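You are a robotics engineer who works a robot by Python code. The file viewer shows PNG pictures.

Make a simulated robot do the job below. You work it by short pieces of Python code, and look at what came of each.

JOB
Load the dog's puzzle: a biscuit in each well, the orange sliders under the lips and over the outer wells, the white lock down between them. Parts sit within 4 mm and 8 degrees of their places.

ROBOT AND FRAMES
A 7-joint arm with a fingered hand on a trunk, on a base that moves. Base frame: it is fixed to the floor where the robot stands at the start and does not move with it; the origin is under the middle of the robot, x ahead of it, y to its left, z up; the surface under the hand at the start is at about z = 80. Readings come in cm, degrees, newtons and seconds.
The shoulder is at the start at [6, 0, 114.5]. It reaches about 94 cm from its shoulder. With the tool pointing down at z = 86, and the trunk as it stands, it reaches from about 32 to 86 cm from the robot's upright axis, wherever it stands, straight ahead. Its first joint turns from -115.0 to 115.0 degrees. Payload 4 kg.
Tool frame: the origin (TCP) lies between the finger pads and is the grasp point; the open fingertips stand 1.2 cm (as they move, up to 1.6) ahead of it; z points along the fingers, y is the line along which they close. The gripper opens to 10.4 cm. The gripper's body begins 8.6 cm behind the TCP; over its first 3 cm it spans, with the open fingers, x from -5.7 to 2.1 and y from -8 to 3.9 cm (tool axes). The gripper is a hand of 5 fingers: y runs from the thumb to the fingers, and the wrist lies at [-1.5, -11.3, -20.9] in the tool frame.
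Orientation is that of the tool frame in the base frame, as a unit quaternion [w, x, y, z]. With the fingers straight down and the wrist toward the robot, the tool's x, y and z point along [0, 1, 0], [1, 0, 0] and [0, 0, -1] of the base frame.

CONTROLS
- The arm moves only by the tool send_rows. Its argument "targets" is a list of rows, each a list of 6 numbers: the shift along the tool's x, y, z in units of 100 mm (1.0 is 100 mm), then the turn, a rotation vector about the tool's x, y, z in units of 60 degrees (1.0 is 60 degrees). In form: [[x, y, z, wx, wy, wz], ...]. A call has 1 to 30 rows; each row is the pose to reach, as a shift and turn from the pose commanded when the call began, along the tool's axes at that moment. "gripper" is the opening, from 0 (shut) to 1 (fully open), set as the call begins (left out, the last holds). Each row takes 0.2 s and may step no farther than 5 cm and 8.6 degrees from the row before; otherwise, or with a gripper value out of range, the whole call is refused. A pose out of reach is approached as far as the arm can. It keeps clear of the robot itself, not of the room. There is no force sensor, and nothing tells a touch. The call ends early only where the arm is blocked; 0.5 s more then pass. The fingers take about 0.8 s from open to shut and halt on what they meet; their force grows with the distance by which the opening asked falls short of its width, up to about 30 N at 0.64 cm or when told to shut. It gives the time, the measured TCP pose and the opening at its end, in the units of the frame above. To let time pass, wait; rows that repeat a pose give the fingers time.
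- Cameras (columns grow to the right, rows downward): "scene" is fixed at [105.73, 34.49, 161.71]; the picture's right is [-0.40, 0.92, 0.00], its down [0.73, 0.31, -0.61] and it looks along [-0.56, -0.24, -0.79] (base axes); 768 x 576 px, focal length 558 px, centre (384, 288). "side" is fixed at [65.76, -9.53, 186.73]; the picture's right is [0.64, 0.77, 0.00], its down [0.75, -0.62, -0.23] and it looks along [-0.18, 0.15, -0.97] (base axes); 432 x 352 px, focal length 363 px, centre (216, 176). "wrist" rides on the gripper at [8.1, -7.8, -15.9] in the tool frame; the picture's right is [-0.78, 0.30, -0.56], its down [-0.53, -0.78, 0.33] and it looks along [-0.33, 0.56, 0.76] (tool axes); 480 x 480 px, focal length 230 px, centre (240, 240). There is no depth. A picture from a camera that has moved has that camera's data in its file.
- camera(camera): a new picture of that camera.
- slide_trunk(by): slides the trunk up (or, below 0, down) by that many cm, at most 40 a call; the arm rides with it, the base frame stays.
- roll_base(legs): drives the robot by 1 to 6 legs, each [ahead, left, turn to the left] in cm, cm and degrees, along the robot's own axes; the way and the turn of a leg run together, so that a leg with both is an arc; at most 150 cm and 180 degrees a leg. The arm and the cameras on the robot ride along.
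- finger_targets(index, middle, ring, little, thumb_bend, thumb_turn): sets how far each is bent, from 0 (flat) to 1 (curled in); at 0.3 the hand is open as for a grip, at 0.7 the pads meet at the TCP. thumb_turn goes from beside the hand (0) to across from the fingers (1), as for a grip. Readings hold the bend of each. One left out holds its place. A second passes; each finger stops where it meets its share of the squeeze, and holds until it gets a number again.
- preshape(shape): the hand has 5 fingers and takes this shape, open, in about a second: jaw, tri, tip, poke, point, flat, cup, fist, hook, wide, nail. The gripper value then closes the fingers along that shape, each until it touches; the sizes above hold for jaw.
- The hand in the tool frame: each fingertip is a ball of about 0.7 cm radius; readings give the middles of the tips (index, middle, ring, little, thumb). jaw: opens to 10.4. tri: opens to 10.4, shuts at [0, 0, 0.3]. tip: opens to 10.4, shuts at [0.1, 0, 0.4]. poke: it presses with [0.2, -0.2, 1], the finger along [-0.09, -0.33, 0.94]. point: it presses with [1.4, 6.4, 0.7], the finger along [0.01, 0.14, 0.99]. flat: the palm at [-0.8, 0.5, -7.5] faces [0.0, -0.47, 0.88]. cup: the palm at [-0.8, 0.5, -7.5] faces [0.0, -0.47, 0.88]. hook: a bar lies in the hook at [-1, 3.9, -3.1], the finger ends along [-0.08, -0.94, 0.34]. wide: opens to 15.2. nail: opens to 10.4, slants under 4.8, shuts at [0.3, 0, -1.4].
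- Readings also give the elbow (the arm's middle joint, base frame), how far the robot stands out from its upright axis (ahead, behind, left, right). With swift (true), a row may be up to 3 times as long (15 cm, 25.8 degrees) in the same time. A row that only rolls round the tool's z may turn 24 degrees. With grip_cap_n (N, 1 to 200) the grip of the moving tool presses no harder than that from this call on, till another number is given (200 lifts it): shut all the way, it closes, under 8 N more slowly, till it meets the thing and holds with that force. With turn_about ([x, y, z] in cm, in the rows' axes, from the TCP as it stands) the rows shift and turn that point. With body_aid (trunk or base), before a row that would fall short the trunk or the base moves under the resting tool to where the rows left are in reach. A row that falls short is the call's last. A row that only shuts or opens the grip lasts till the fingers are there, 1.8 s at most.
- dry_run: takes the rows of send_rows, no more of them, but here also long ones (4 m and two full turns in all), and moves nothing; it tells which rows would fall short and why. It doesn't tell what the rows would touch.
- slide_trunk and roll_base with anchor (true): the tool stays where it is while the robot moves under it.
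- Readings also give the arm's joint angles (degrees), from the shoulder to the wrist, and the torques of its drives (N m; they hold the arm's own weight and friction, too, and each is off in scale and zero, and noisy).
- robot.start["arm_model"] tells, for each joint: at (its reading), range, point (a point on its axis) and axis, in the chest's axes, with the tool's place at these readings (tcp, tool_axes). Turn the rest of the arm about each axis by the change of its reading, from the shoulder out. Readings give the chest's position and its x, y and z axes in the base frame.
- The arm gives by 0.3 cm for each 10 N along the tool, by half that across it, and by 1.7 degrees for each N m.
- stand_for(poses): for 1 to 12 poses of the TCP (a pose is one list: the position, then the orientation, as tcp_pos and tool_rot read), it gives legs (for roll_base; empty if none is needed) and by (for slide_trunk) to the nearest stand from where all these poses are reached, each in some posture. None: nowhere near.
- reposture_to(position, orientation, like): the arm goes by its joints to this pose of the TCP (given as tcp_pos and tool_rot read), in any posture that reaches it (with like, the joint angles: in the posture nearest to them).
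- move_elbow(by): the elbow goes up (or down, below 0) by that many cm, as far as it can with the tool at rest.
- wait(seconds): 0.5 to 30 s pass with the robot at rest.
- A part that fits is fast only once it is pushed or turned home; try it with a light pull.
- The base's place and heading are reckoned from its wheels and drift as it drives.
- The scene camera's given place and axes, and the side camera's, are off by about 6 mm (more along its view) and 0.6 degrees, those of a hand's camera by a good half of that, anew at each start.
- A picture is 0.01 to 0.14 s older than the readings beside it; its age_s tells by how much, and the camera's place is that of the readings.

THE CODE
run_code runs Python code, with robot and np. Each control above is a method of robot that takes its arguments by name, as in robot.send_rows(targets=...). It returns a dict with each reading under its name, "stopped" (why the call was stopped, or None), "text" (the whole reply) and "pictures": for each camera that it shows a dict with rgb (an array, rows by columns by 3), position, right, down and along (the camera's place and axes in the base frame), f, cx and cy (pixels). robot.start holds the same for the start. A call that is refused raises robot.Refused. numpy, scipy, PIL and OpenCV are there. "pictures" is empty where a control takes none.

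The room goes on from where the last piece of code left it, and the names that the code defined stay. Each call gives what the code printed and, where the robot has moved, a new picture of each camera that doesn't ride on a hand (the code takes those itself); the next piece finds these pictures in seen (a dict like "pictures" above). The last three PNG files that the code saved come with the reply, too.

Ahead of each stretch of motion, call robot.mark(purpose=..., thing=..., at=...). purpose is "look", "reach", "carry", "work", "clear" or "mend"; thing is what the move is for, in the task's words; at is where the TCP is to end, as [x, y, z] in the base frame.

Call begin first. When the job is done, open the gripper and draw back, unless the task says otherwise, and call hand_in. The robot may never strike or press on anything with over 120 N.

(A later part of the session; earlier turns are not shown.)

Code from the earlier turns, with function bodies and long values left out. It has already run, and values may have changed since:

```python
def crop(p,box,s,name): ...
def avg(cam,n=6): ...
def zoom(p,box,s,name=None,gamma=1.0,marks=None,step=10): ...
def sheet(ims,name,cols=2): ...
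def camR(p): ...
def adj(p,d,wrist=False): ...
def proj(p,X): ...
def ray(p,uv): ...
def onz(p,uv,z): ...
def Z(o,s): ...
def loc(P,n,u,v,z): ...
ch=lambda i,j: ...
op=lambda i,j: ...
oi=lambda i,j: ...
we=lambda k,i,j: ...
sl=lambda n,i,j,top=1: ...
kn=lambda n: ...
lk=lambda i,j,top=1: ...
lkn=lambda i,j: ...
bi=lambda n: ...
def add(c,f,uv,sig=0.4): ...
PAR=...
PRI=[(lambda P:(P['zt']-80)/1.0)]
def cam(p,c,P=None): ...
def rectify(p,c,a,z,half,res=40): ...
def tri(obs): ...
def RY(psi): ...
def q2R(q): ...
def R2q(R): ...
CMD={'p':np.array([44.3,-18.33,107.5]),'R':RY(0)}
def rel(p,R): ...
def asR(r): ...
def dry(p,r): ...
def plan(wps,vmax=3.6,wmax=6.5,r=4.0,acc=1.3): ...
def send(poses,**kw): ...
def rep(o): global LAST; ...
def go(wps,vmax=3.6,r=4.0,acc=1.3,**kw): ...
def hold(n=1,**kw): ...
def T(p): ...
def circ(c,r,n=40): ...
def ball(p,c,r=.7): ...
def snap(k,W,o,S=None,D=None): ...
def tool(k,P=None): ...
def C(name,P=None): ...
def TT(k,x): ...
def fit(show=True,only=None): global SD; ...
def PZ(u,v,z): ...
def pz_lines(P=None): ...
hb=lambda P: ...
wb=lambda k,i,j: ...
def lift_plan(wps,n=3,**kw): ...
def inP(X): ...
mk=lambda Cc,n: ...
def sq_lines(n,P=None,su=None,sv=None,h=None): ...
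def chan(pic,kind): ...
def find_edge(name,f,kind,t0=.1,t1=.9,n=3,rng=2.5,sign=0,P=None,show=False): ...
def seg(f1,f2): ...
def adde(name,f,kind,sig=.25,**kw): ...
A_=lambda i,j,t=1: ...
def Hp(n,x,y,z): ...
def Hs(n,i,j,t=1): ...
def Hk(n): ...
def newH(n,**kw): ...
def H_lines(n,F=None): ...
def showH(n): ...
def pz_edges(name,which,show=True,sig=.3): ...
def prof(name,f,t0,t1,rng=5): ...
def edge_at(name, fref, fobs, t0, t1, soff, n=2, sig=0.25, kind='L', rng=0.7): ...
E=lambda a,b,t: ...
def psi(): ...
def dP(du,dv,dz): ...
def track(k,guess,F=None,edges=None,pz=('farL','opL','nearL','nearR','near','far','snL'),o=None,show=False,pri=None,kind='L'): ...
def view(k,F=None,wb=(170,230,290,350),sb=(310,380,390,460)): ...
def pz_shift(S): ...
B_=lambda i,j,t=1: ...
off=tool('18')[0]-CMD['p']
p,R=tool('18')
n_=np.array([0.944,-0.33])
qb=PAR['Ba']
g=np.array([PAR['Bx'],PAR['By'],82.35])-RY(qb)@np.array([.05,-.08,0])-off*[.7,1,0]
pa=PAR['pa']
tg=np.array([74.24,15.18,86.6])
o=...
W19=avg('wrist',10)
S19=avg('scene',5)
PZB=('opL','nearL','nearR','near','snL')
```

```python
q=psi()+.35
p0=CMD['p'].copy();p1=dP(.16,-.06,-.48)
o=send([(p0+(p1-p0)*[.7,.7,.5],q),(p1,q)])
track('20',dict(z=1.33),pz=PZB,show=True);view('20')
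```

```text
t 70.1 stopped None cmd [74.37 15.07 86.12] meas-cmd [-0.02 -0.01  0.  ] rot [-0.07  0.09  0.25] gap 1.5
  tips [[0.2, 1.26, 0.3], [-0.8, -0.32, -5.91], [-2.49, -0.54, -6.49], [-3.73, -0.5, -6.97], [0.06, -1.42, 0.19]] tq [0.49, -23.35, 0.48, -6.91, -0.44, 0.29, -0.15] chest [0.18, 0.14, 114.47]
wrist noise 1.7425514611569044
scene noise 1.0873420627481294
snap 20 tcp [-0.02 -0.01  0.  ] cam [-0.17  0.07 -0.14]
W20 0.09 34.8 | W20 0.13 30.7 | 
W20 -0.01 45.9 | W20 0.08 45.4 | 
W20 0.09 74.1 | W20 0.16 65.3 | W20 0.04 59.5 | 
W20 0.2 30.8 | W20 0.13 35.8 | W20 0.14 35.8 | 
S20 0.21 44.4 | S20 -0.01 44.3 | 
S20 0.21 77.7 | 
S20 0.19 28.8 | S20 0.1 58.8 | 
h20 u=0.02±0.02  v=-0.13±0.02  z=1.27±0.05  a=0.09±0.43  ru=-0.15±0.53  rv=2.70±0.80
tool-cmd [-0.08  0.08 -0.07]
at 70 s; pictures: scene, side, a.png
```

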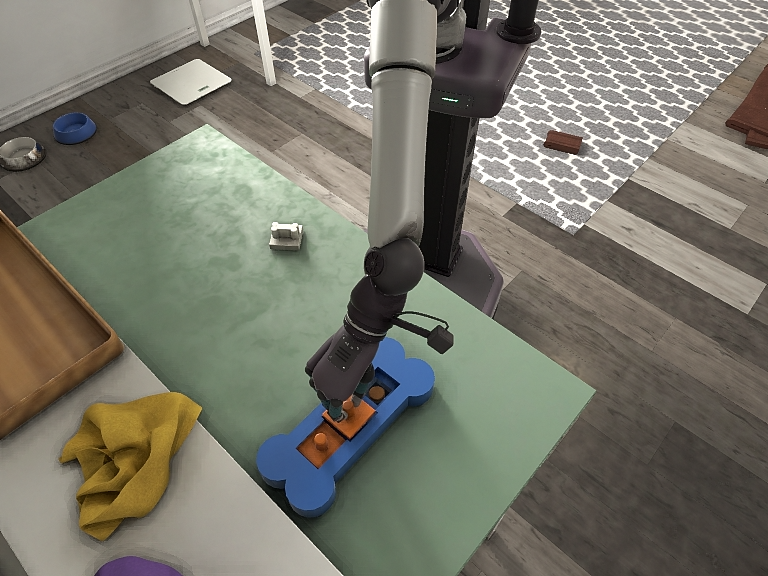

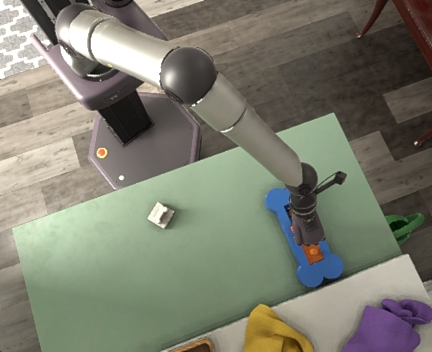

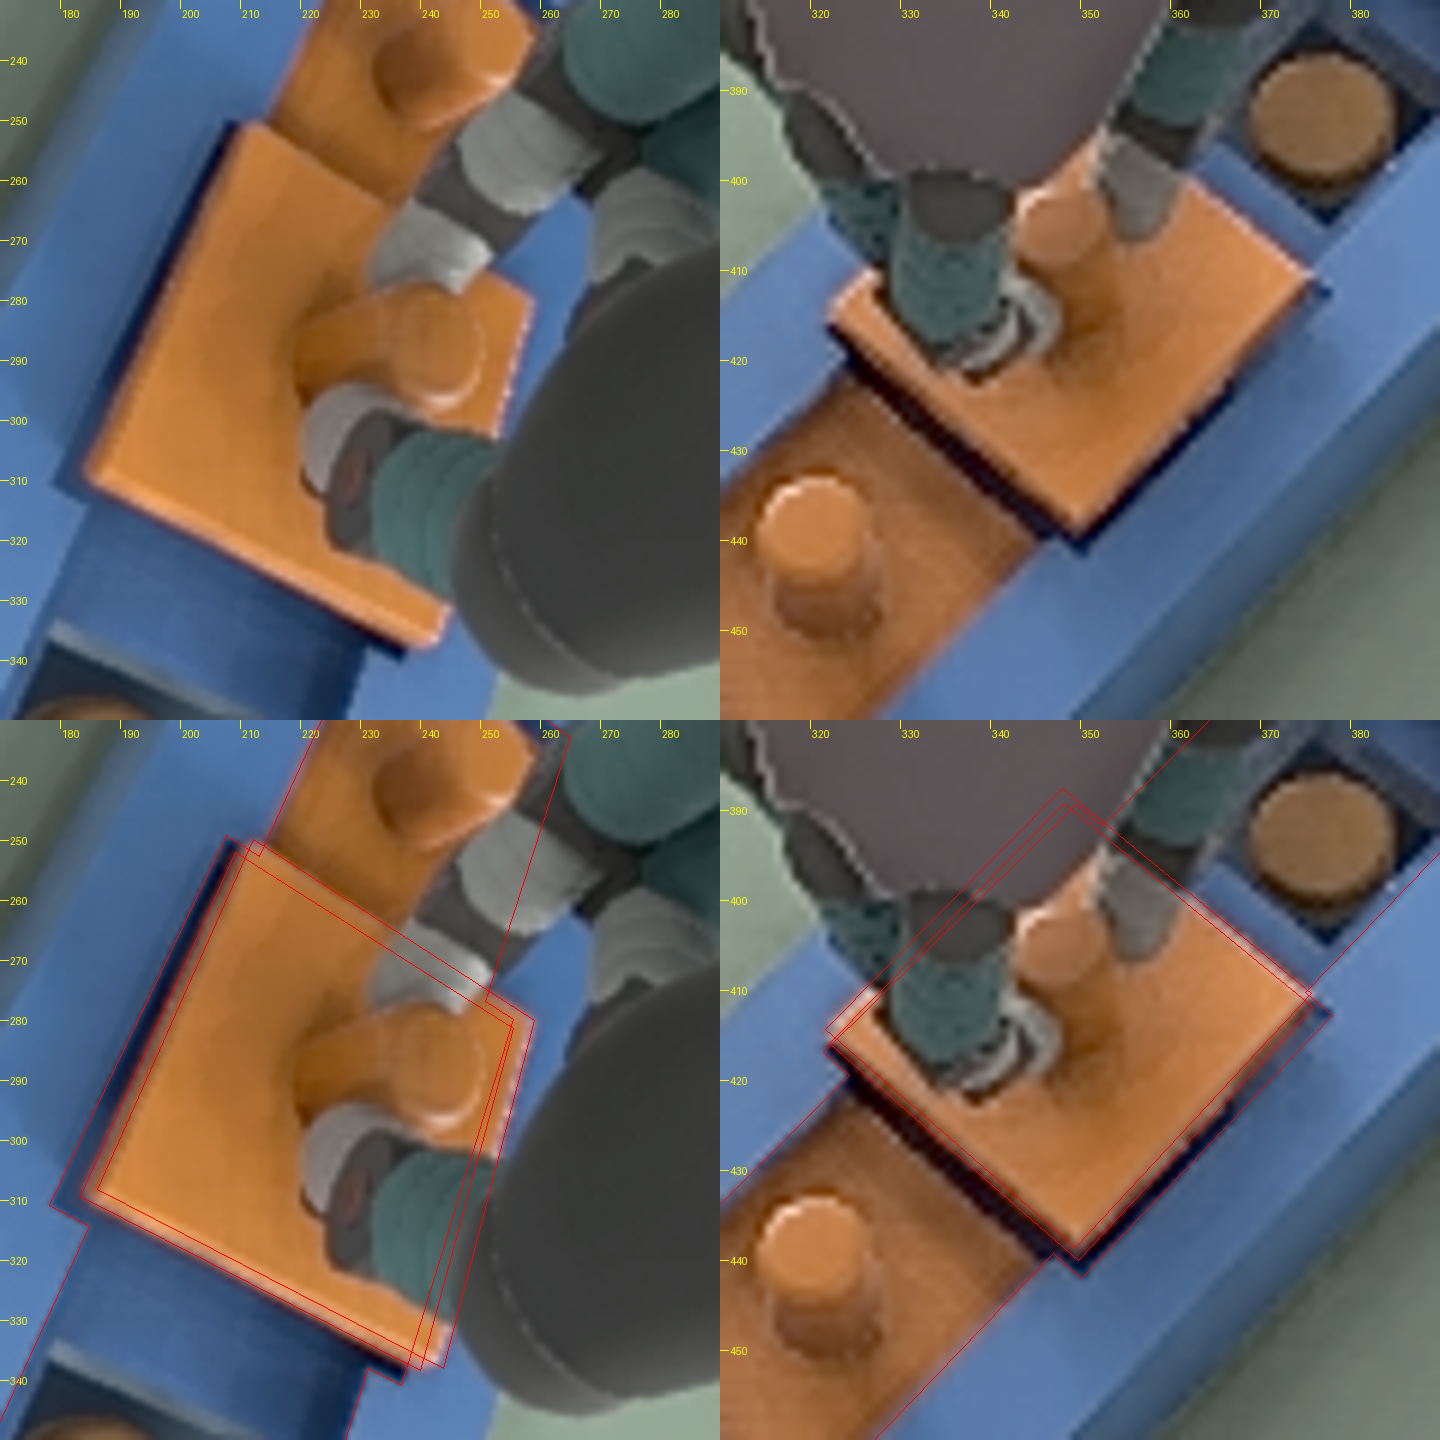

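```python
q=psi()
o=send([(dP(-.02,.1,-.02),q)]+[(dP(-.02,.1,-d),q) for d in (.15,.45,.8,1.1,1.3)])
ED=[('W',(1,-1),(-1,-1),1,.08,.38,2),('W',(-1,-1),(-1,1),0,.2,.8,3),('S',(-1,-1),(-1,1),1,.55,.85,1)]
W21=avg('wrist',10);S21=avg('scene',5);snap('21',W21,o,S21);newH('h21');print(pz_shift(S21))
view('21')
```

```text
t 71.6 stopped None cmd [74.39 15.18 84.82] meas-cmd [-0.11  0.07  0.04] rot [-0.07  0.09  0.16] gap 1.5
  tips [[0.2, 1.26, 0.3], [-0.8, -0.32, -5.91], [-2.49, -0.54, -6.49], [-3.73, -0.5, -6.97], [0.0, -1.44, 0.25]] tq [0.07, -22.24, 0.39, -6.9, -0.46, 0.25, -0.07] chest [0.18, 0.14, 114.47]
wrist noise 1.1246656939039172
scene noise 1.088087852760606
snap 21 tcp [-0.11  0.07  0.04] cam [-0.1   0.06 -0.06]
[([-0.0, -0.019999999552965164], 1.0), ([0.12999999523162842, 0.11999999731779099], 0.999)]
at 72 s; pictures: scene, side, a.png
```

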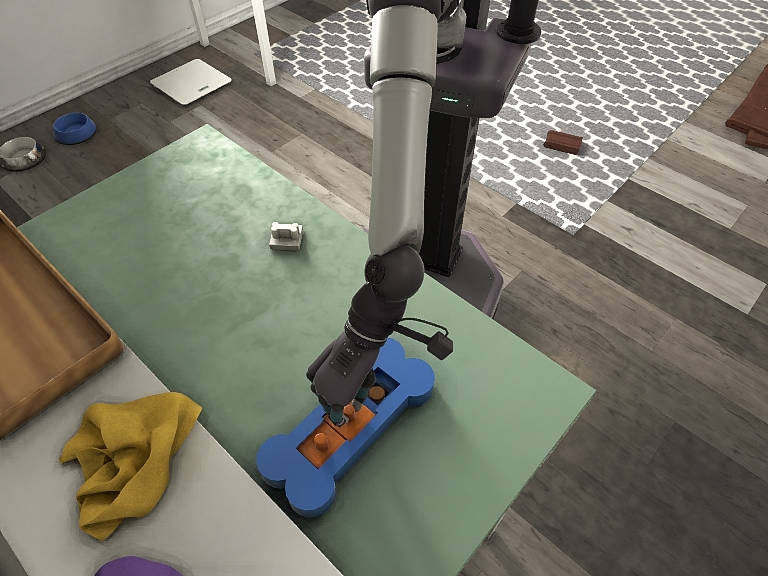

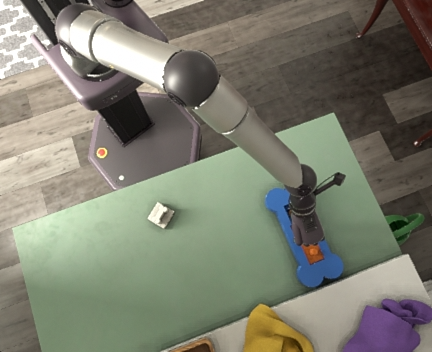

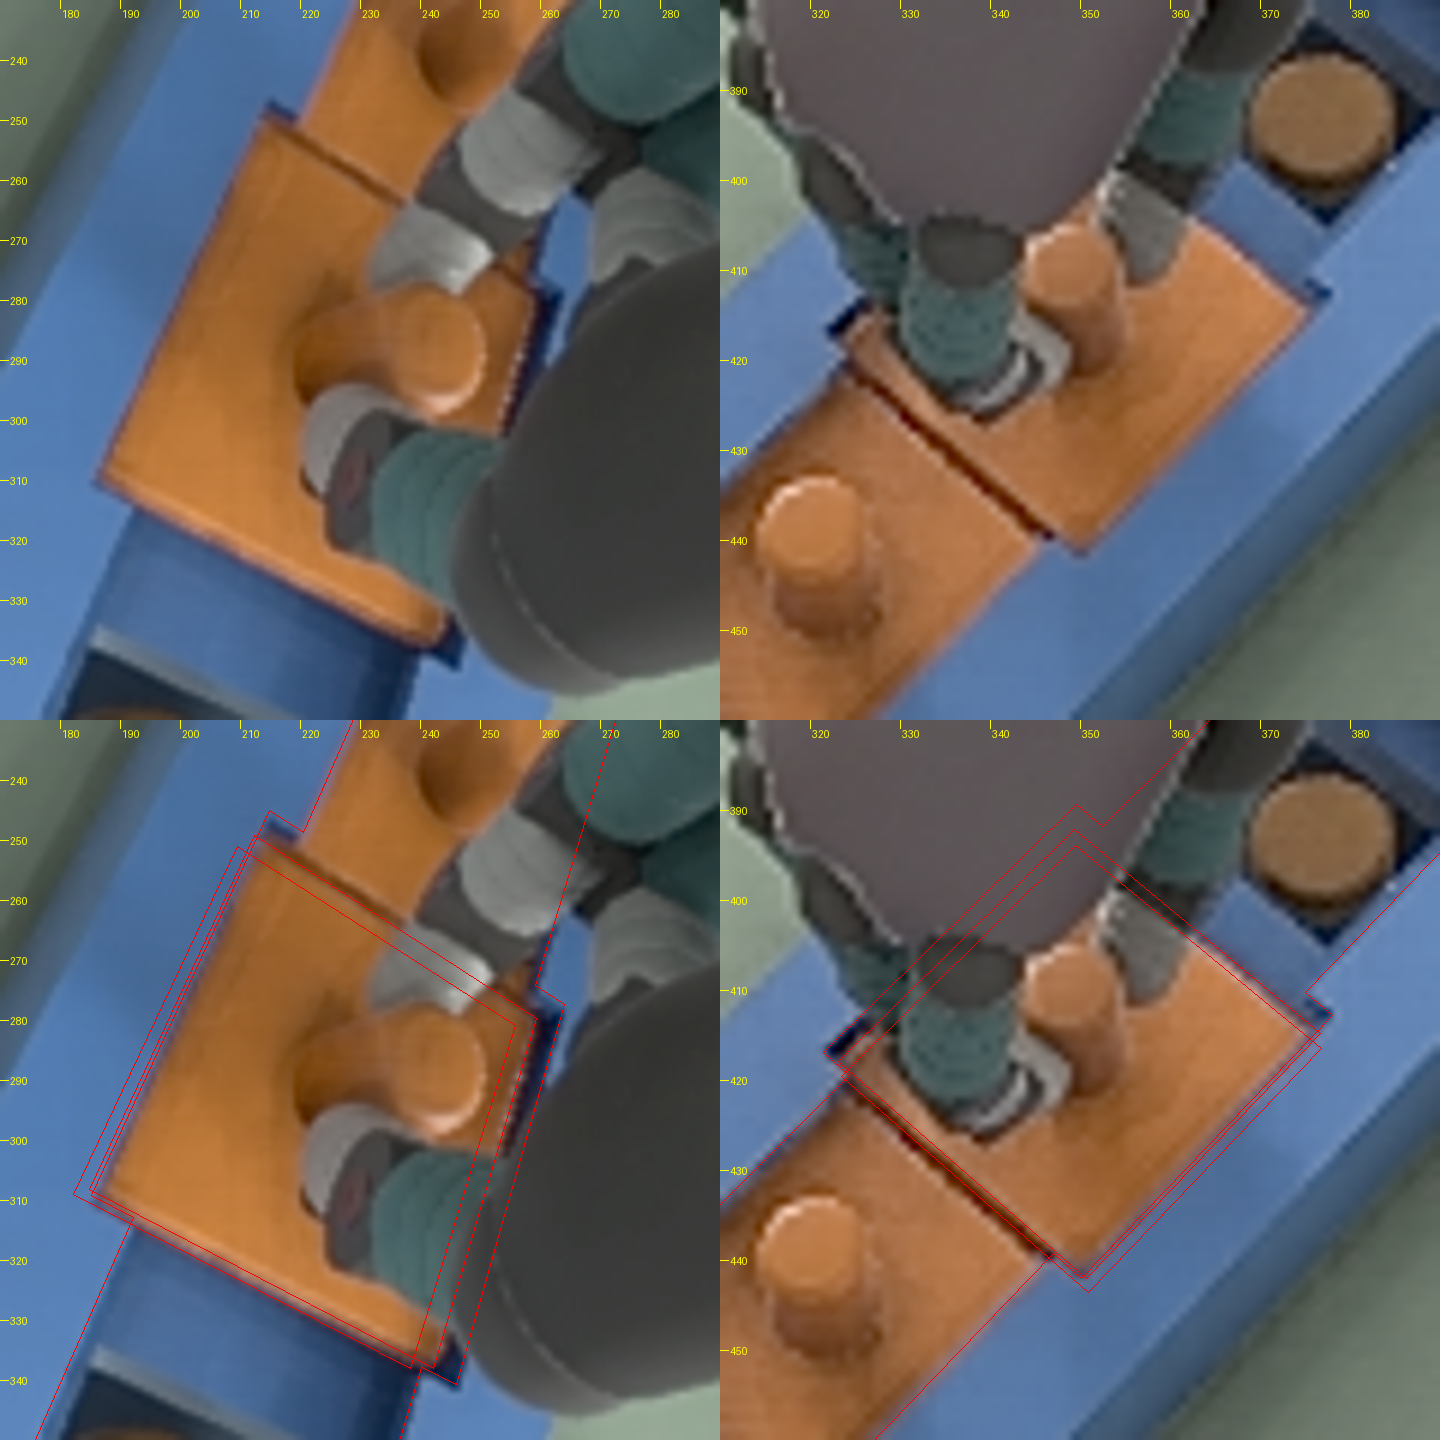

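```python
robot.mark(purpose='work',thing='slide the second orange slider under the lips over the near well',at=list(dP(-6.05,0,0)))
o=send([(dP(-du,0,-.02),q) for du in (.15,.5,.9,1.2)])
Sx=avg('scene',4);Wx=avg('wrist',6);print(pz_shift(Sx))
sheet([zoom(Wx,(170,230,290,350),6,gamma=.7),zoom(Sx,(315,375,395,455),9,gamma=.7)],'a.png')
```

```text
t 72.7 stopped None cmd [73.24 15.54 84.8 ] meas-cmd [-0.01  0.01  0.11] rot [-0.09 -0.07  0.25] gap 1.5
  tips [[0.2, 1.26, 0.3], [-0.8, -0.32, -5.91], [-2.49, -0.54, -6.49], [-3.73, -0.5, -6.97], [0.0, -1.44, 0.25]] tq [-0.19, -22.79, 0.07, -6.32, -0.39, 0.12, -0.06] chest [0.16, 0.14, 114.47]
scene noise 1.0863584664583952
wrist noise 2.1638714680837756
[([0.0, -0.009999999776482582], 1.0), ([0.10000000149011612, 0.14000000059604645], 0.999)]
at 73 s; pictures: scene, side, a.png
```

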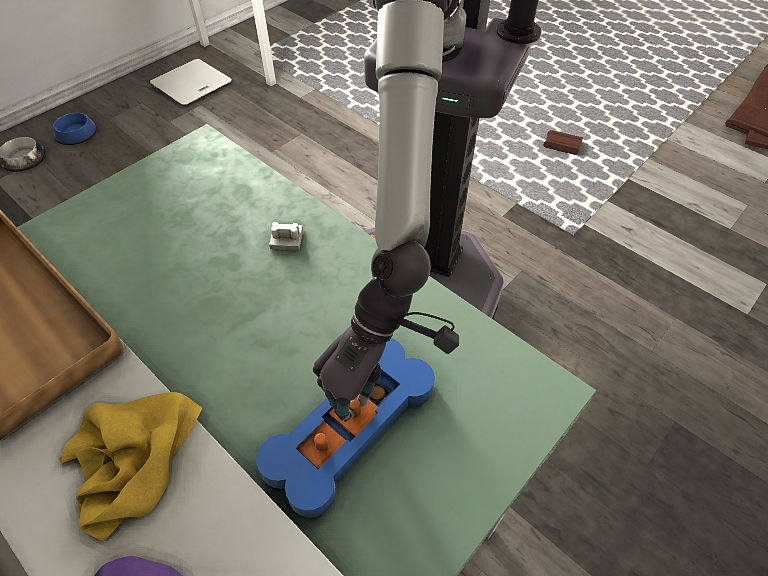

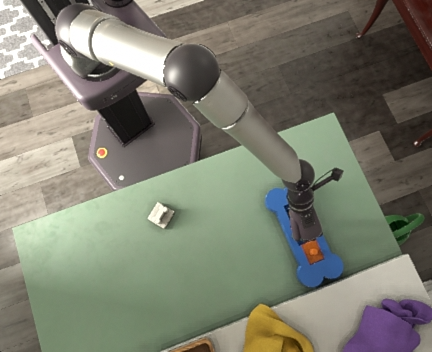

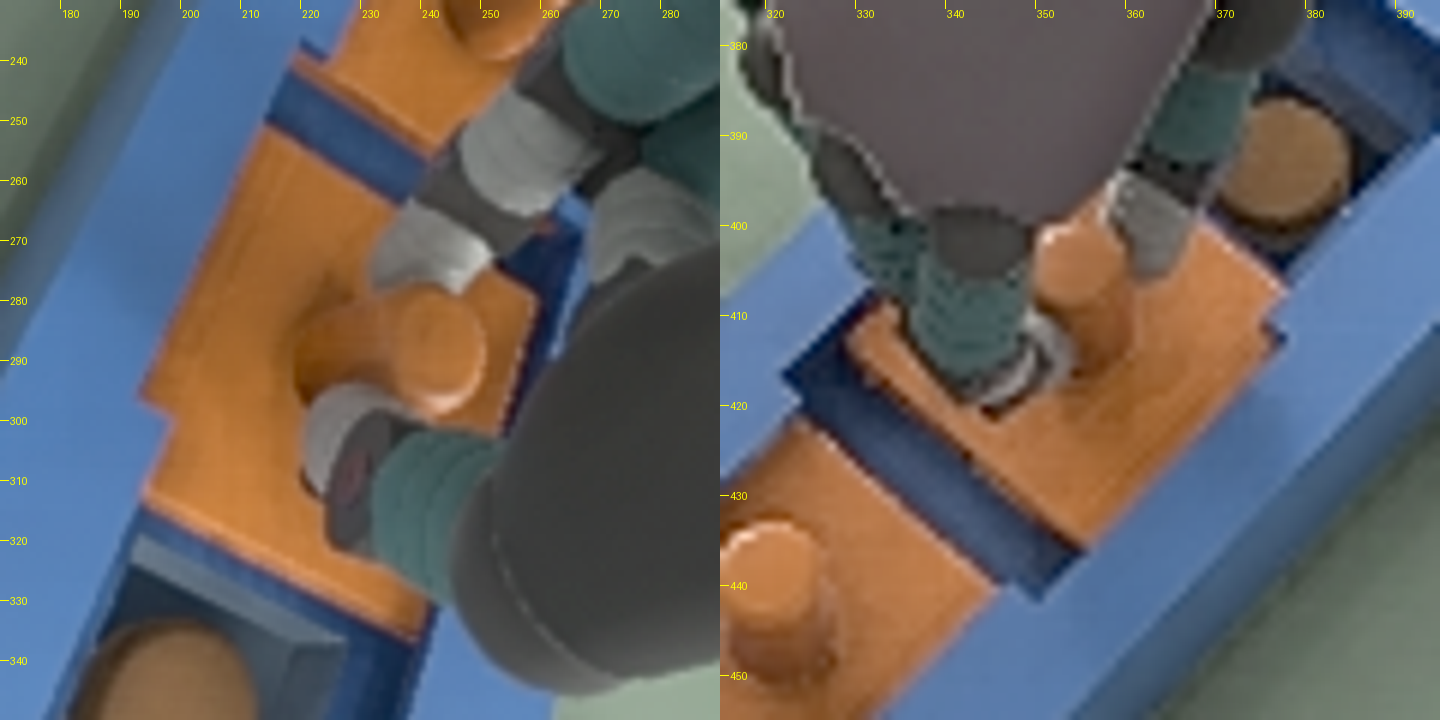

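```python
o=go([(dP(-4.85,0,0.0),q)],vmax=.9,acc=.4)
Sx=avg('scene',5);Wx=avg('wrist',8);snap('22',Wx,o,Sx);print(pz_shift(Sx))
PRI.append(lambda P:np.array([P['h22v']/.08,P['h22a']/1.,(P['h22u']+6)/1]))
track('22',dict(u=-6.0,z=0.),pz=('opL','snL','sfL'),edges=[('W',(1,1),(1,-1),1,.17,.42,2),('S',(1,1),(1,-1),0,.2,.8,2)],show=True)
view('22',wb=(170,210,290,330),sb=(335,355,415,435))
```

```text
t 74.7 stopped None cmd [68.63 17.03 84.8 ] meas-cmd [ 0.16  0.03 -0.03] rot [-0.09 -0.07  0.16] gap 1.5
  tips [[0.2, 1.26, 0.3], [-0.8, -0.32, -5.91], [-2.49, -0.54, -6.49], [-3.73, -0.5, -6.97], [0.05, -1.38, 0.17]] tq [-0.54, -20.06, -0.32, -4.84, -0.26, -0.06, -0.1] chest [0.13, 0.15, 114.46]
scene noise 1.0871483557012436
wrist noise 2.593518992782792
snap 22 tcp [ 0.16  0.03 -0.03] cam [ 0.05  0.12 -0.03]
[([0.28999999165534973, 0.20999999344348907], 0.988), ([0.019999999552965164, 0.14000000059604645], 0.999)]
W22 -0.16 30.6 | W22 -0.12 35.9 | 
S22 0.08 55.2 | S22 -0.0 50.6 | 
h22 u=-6.02±0.03  v=-0.00±0.08  z=0.22±0.08  a=-0.06±0.85  ru=0.35±1.41  rv=-0.64±1.55
tool-cmd [ 0.08  0.09 -0.04]
at 75 s; pictures: scene, side, a.png
```

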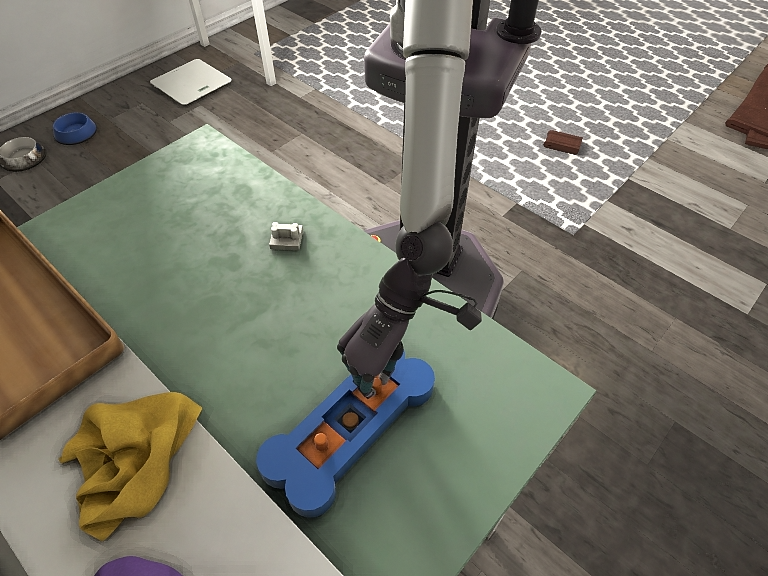

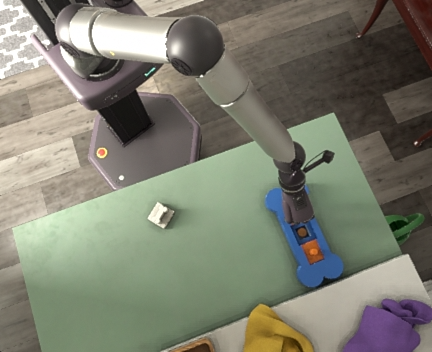

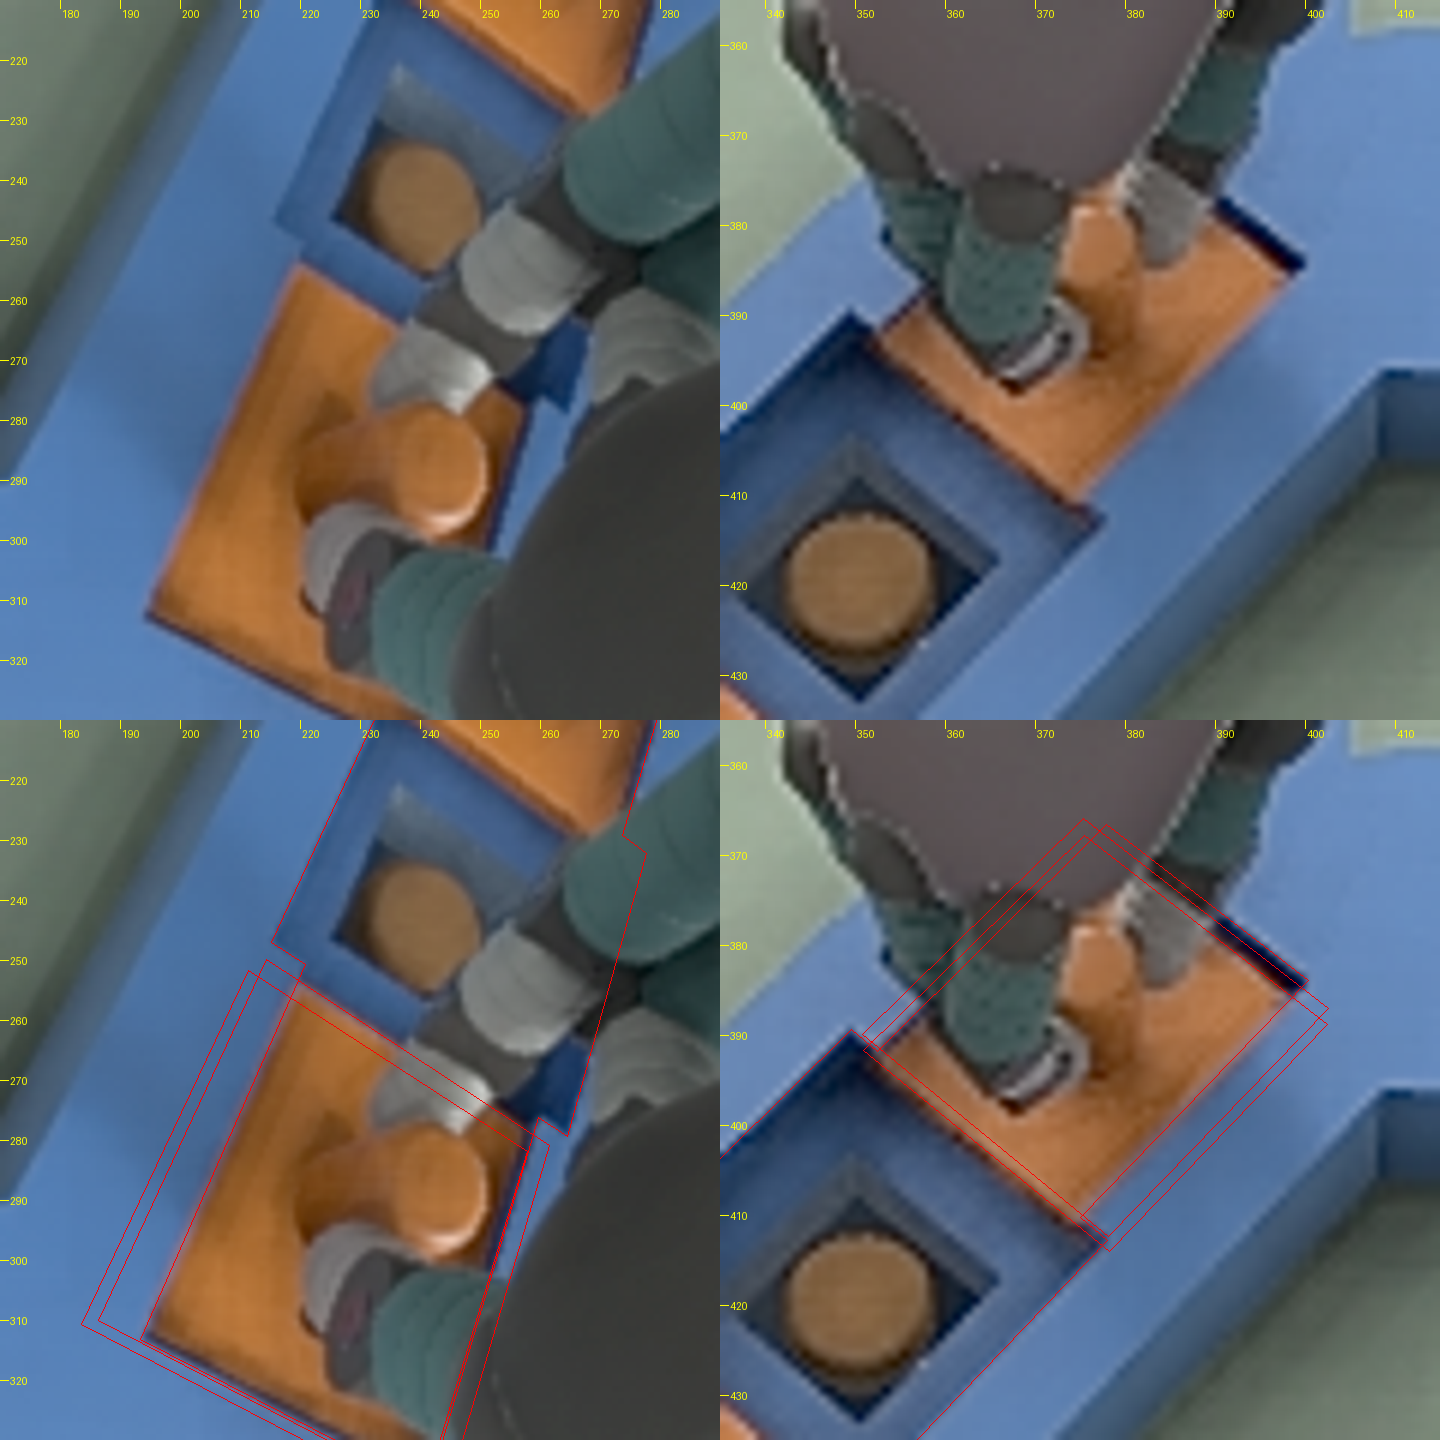

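```python
robot.mark(purpose='clear',thing='second orange slider',at=list(dP(0,0,4.5)))
o=hold(1,gripper=.3)
ql=PAR['la'];g=np.array([PAR['lx'],PAR['ly'],86.6])-RY(ql)@np.array([.03,-.1,0])
robot.mark(purpose='reach',thing='white lock',at=[g[0],g[1],83.0])
o=send(lift_plan([(dP(0,0,5.2),psi()),([g[0],g[1],90.5],ql),(g,ql)],n=1,r=3.5,acc=1.1))
W23=avg('wrist',10);S23=avg('scene',5);D23=avg('side',4);snap('23',W23,o,S23,D23);print(pz_shift(S23))
zoom(W23,(155,240,265,350),10,'a.png',gamma=1.3)
zoom(W23,(155,240,265,350),8,'b.png',gamma=1.0,marks=[proj(C('W23'),l) for l in sq_lines('l')])
zoom(S23,(290,355,410,475),8,'c.png',gamma=.8)
```

```text
t 76.1 stopped None cmd [68.63 17.03 84.8 ] meas-cmd [ 0.04  0.04 -0.03] rot [-0.07  0.09  0.25] gap 3.34
  tips [[-0.01, 2.28, 0.42], [-0.95, -0.39, -4.86], [-2.5, -0.68, -5.62], [-3.58, -0.79, -6.3], [0.03, -2.34, 0.22]] tq [0.05, -21.61, -0.45, -6.2, -0.37, -0.04, -0.11] chest [0.15, 0.15, 114.46]
t 80.7 stopped None cmd [ 44.06 -13.08  86.6 ] meas-cmd [0.07 0.1  0.17] rot [ 0.03 -0.16 -0.1 ] gap 3.34
  tips [[-0.01, 2.28, 0.42], [-0.93, -0.31, -4.72], [-2.45, -0.7, -5.46], [-3.65, -0.82, -6.21], [0.03, -2.34, 0.22]] tq [-0.43, -13.78, -3.12, -2.06, 0.49, 0.55, -0.14] chest [0.23, 0.05, 114.49]
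wrist noise 2.0586511554351854
scene noise 1.0861851793199482
side noise 1.1017837451535373
snap 23 tcp [0.07 0.1  0.17] cam [-0.21  0.18 -0.03]
[([0.05000000074505806, 0.07999999821186066], 1.0), ([-0.07000000029802322, 0.009999999776482582], 1.0)]
at 81 s; pictures: scene, side, a.png, b.png, c.png
```

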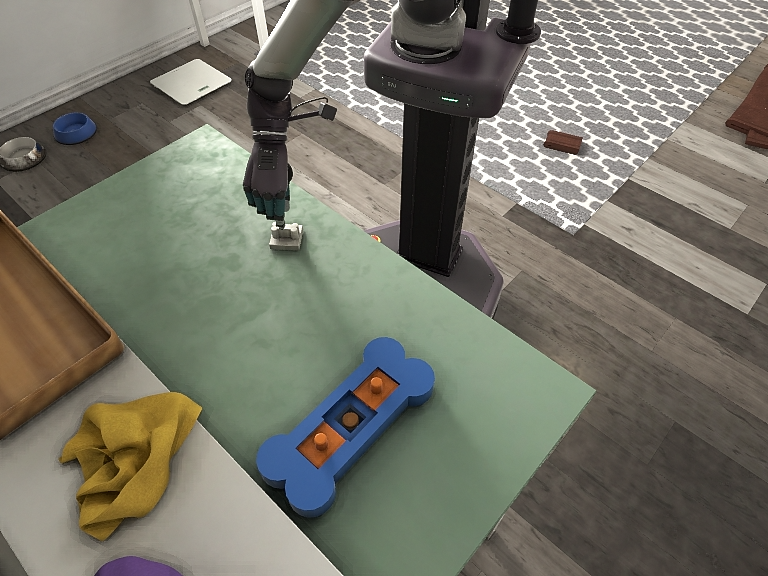

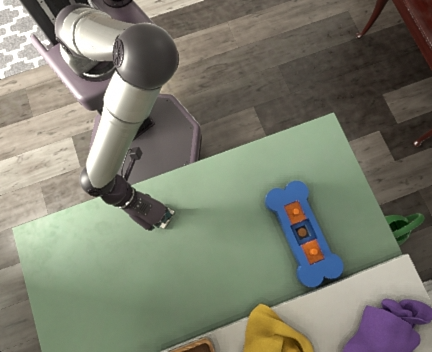

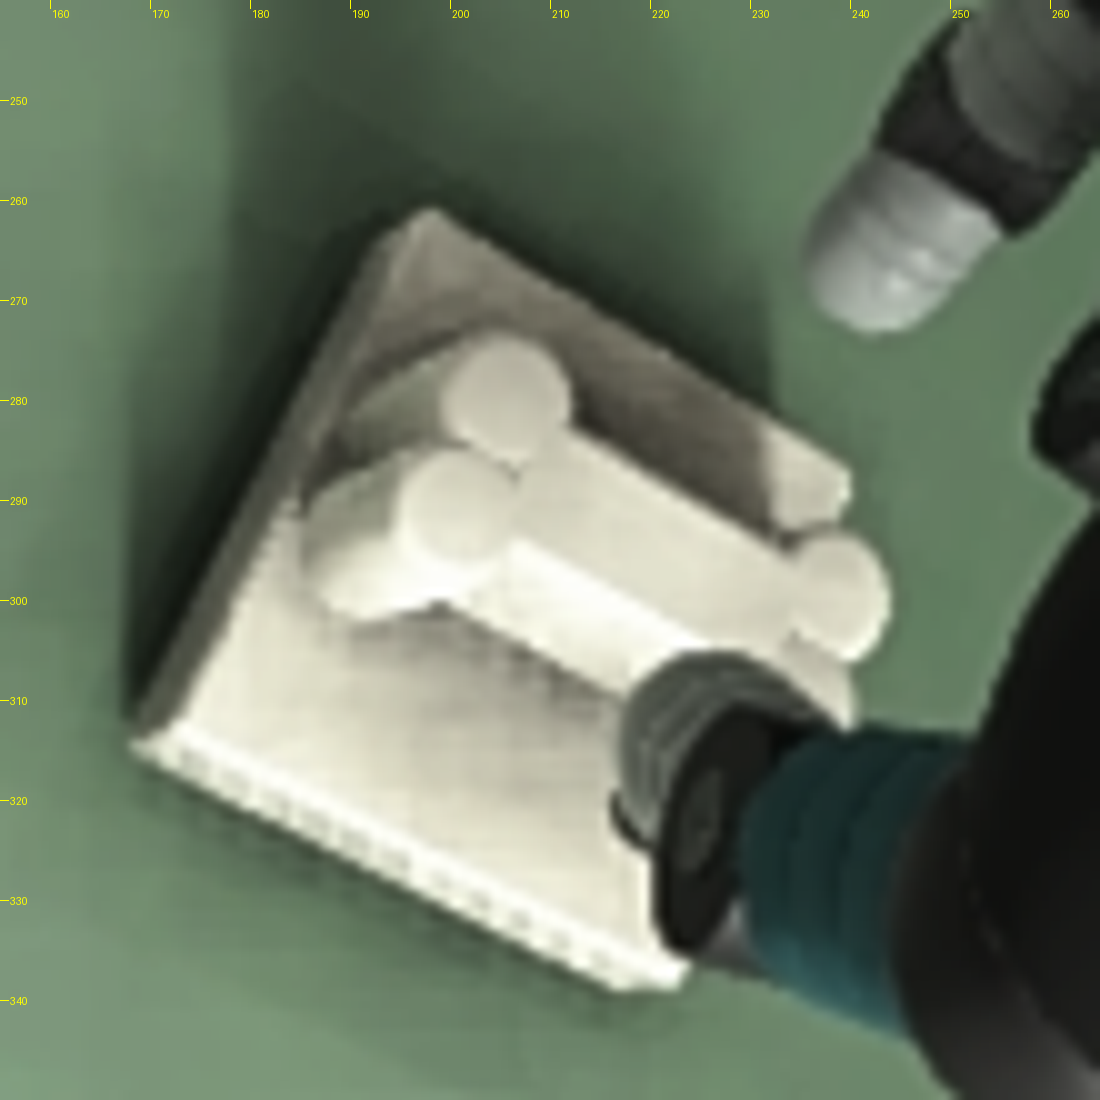

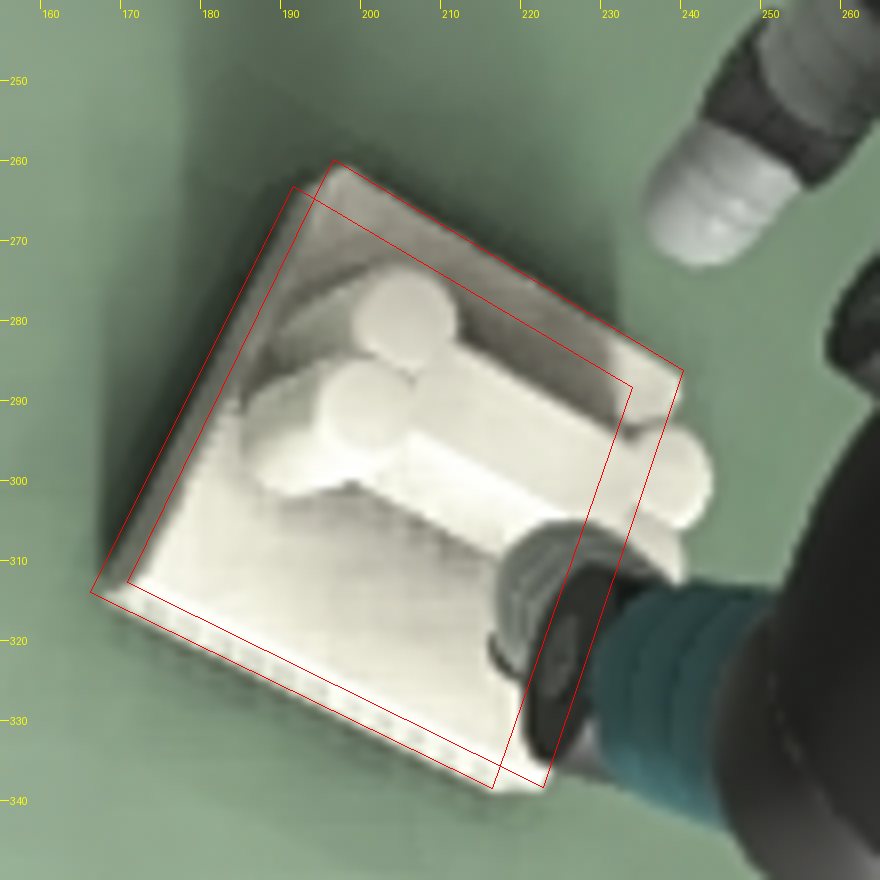

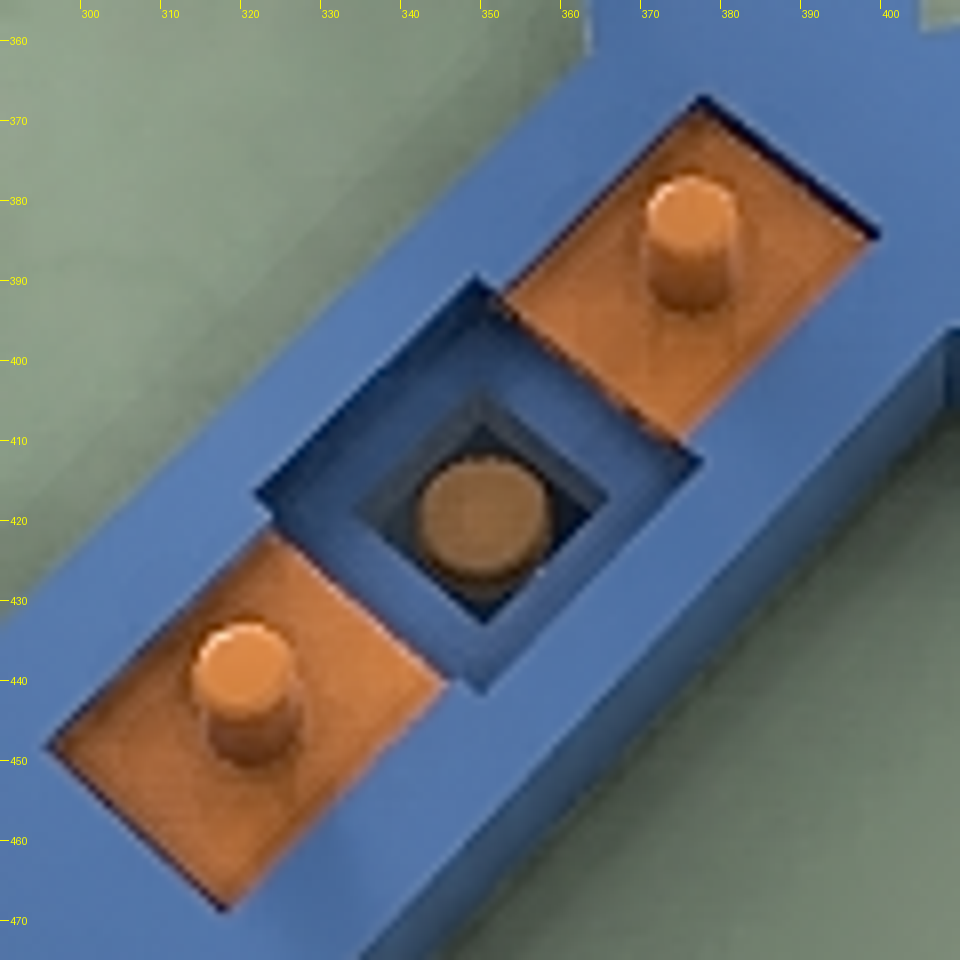

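```python
w=Z((155,240),10)
for f,uv in [(lkn(1,1),(506,397)),(lkn(-1,1),(459,510)),(lkn(1,-1),(835,598))]: add('W23',f,w(*uv),.5)
add('W23',lk(-1,-1),w(684,990),.8);add('W23',lk(1,-1),w(857,472),.8)
fit(False,lambda k:k[0]=='l' or k in('bu','bv') or k.startswith('t23_'))
adde('W23',seg(lk(1,1),lk(1,-1)),'L',show=True,rng=1.5,t0=.05,t1=.95)
adde('W23',seg(lk(-1,1,0),lk(-1,-1,0)),'L',show=True,rng=1.5)
adde('W23',seg(lk(-1,1,0),lk(1,1,0)),'L',show=True,rng=1.8)
adde('W23',seg(lk(-1,1),lk(1,1)),'L',show=True,rng=1.8,t0=.05,t1=.4,n=2,sig=.4)
adde('W23',seg(lk(1,-1),lk(-1,-1)),'L',show=True,rng=1.5,t0=.04,t1=.1,n=1,sig=.4)
adde('W23',seg(lk(1,-1),lk(-1,-1)),'L',show=True,rng=1.5,t0=.955,t1=.985,n=1,sig=.4)
for a,b in [((1,1),(1,-1)),((1,-1),(-1,-1)),((-1,-1),(-1,1)),((-1,1),(1,1))]:
    adde('W0',seg(lk(*a,0 if a==(-1,-1) else 1),lk(*b,0 if a==(-1,-1) else 1)),'L',show=True,rng=1.5,n=2,sig=.35,t0=.1 if a!=(1,-1) else .72,t1=.9 if a!=(-1,1) else .4)
fit(False,lambda k:k[0]=='l' or k in('bu','bv') or k.startswith('t23_'))
print({k:(round(PAR[k],3),round(SD[k],3)) for k in SD if k[0]!='t'});print(tool('23')[0]-CMD['p'])
zoom(W23,(155,240,265,350),10,'b.png',gamma=1.0,marks=[proj(C('W23'),l) for l in sq_lines('l')])
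```

```text
W23 -0.22 62.9 | W23 -0.25 55.3 | W23 0.1 57.0 | 
W23 -0.06 -86.9 | W23 -0.07 -90.4 | W23 -0.05 -96.4 | 
W23 0.42 42.9 | W23 0.39 41.3 | W23 0.38 40.2 | 
W23 0.91 65.7 | W23 0.63 51.3 | 
W23 -0.07 69.5 | 
W23 0.26 79.6 | 
W0 -0.44 65.4 | W0 -0.34 70.4 | 
W0 0.04 82.6 | W0 0.03 102.5 | 
W0 0.17 98.7 | W0 0.47 86.3 | 
W0 0.32 89.8 | W0 0.02 89.2 | 
{'lx': (np.float64(43.976), np.float64(0.018)), 'ly': (np.float64(-13.077), np.float64(0.019)), 'la': (np.float64(19.881), np.float64(0.244)), 'lu': (np.float64(2.847), np.float64(0.014)), 'lv': (np.float64(2.863), np.float64(0.015)), 'lh': (np.float64(1.358), np.float64(0.052)), 'lH': (np.float64(3.502), np.float64(0.05)), 'bu': (np.float64(0.572), np.float64(0.025)), 'bv': (np.float64(1.935), np.float64(0.023))}
[-0.04796306  0.22120921  0.10073284]
at 81 s; pictures: b.png
```

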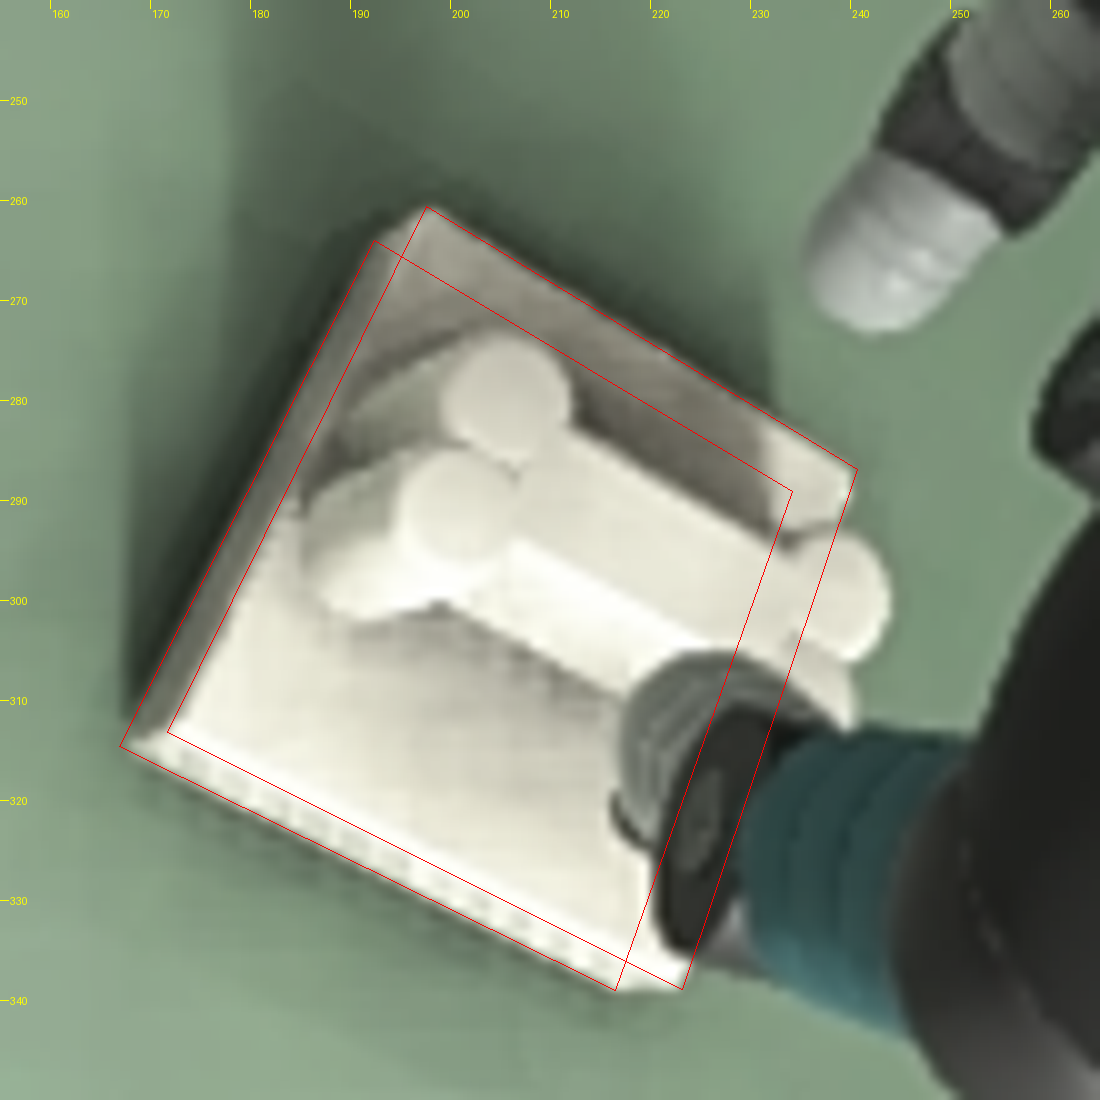

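```python
off=tool('23')[0]-CMD['p'];ql=PAR['la']
g=np.array([PAR['lx'],PAR['ly'],83.0])-RY(ql)@np.array([.05,-.08,0])-off*[.7,.7,0]
robot.mark(purpose='reach',thing='white lock',at=list(g))
o=go([(g,ql)],vmax=1.4,acc=.7)
o=hold(1,gripper=0,grip_cap_n=12)
assert 1.0<o['finger_gap']<2.0
W24=avg('wrist',5);snap('24',W24,o)
tg=np.array([74.3,15.18,83.0+2.55+1.75])
robot.mark(purpose='carry',thing='white lock to the opening between the sliders',at=[tg[0],tg[1],85.5])
o=send(lift_plan([([g[0],g[1],91.5],ql),([tg[0],tg[1],91.5],pa),(tg,pa)],n=2,r=3,acc=1.0,vmax=3.2))
W25=avg('wrist',10);S25=avg('scene',5);snap('25',W25,o,S25)
def Hl(n,i,j,t=1): return Hp(n,lambda P:i*P['lu'],lambda P:j*P['lv'],lambda P:t*P['lh'])
newH('h25',z=1.75)
zoom(W24,(170,230,290,350),6,'b.png',marks=[proj(C('W24'),l) for l in sq_lines('l')])
view('25',Hl)
```

```text
t 82.0 stopped None cmd [ 44.1  -13.25  83.  ] meas-cmd [0.03 0.07 0.04] rot [ 0.03 -0.16  0.16] gap 3.34
  tips [[-0.01, 2.28, 0.42], [-0.93, -0.31, -4.72], [-2.45, -0.7, -5.46], [-3.65, -0.82, -6.21], [0.03, -2.34, 0.22]] tq [0.5, -14.79, -3.02, -1.94, 0.45, 0.74, -0.16] chest [0.24, 0.04, 114.49]
t 84.1 stopped None cmd [ 44.1  -13.25  83.  ] meas-cmd [0.04 0.04 0.  ] rot [ 0.03 -0.16  0.16] gap 1.05
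  tips [[0.22, 1.0, 0.36], [-0.97, -0.34, -5.41], [-2.5, -0.7, -6.24], [-3.62, -0.71, -6.66], [-0.02, -1.4, 0.24]] tq [-0.02, -15.34, -3.15, -1.62, 0.36, 0.7, -0.11] chest [0.24, 0.04, 114.49]
wrist noise 2.2061738760142067
snap 24 tcp [0.04 0.04 0.  ] cam [-0.11  0.12 -0.1 ]
t 89.4 stopped None cmd [74.3  15.18 87.3 ] meas-cmd [-0.11  0.17 -0.14] rot [-0.07  0.09 -0.11] gap 0.92
  tips [[0.09, 0.99, 0.31], [-0.88, -0.3, -5.88], [-2.52, -0.41, -6.6], [-3.7, -0.49, -7.02], [0.23, -1.27, 0.25]] tq [0.68, -22.69, -6.64, -3.72, -0.18, -0.84, -0.1] chest [0.25, 0.26, 114.57]
wrist noise 1.1039353167101253
scene noise 1.088150108394087
snap 25 tcp [-0.11  0.17 -0.14] cam [-0.09  0.17 -0.32]
at 89 s; pictures: scene, side, b.png, a.png
```

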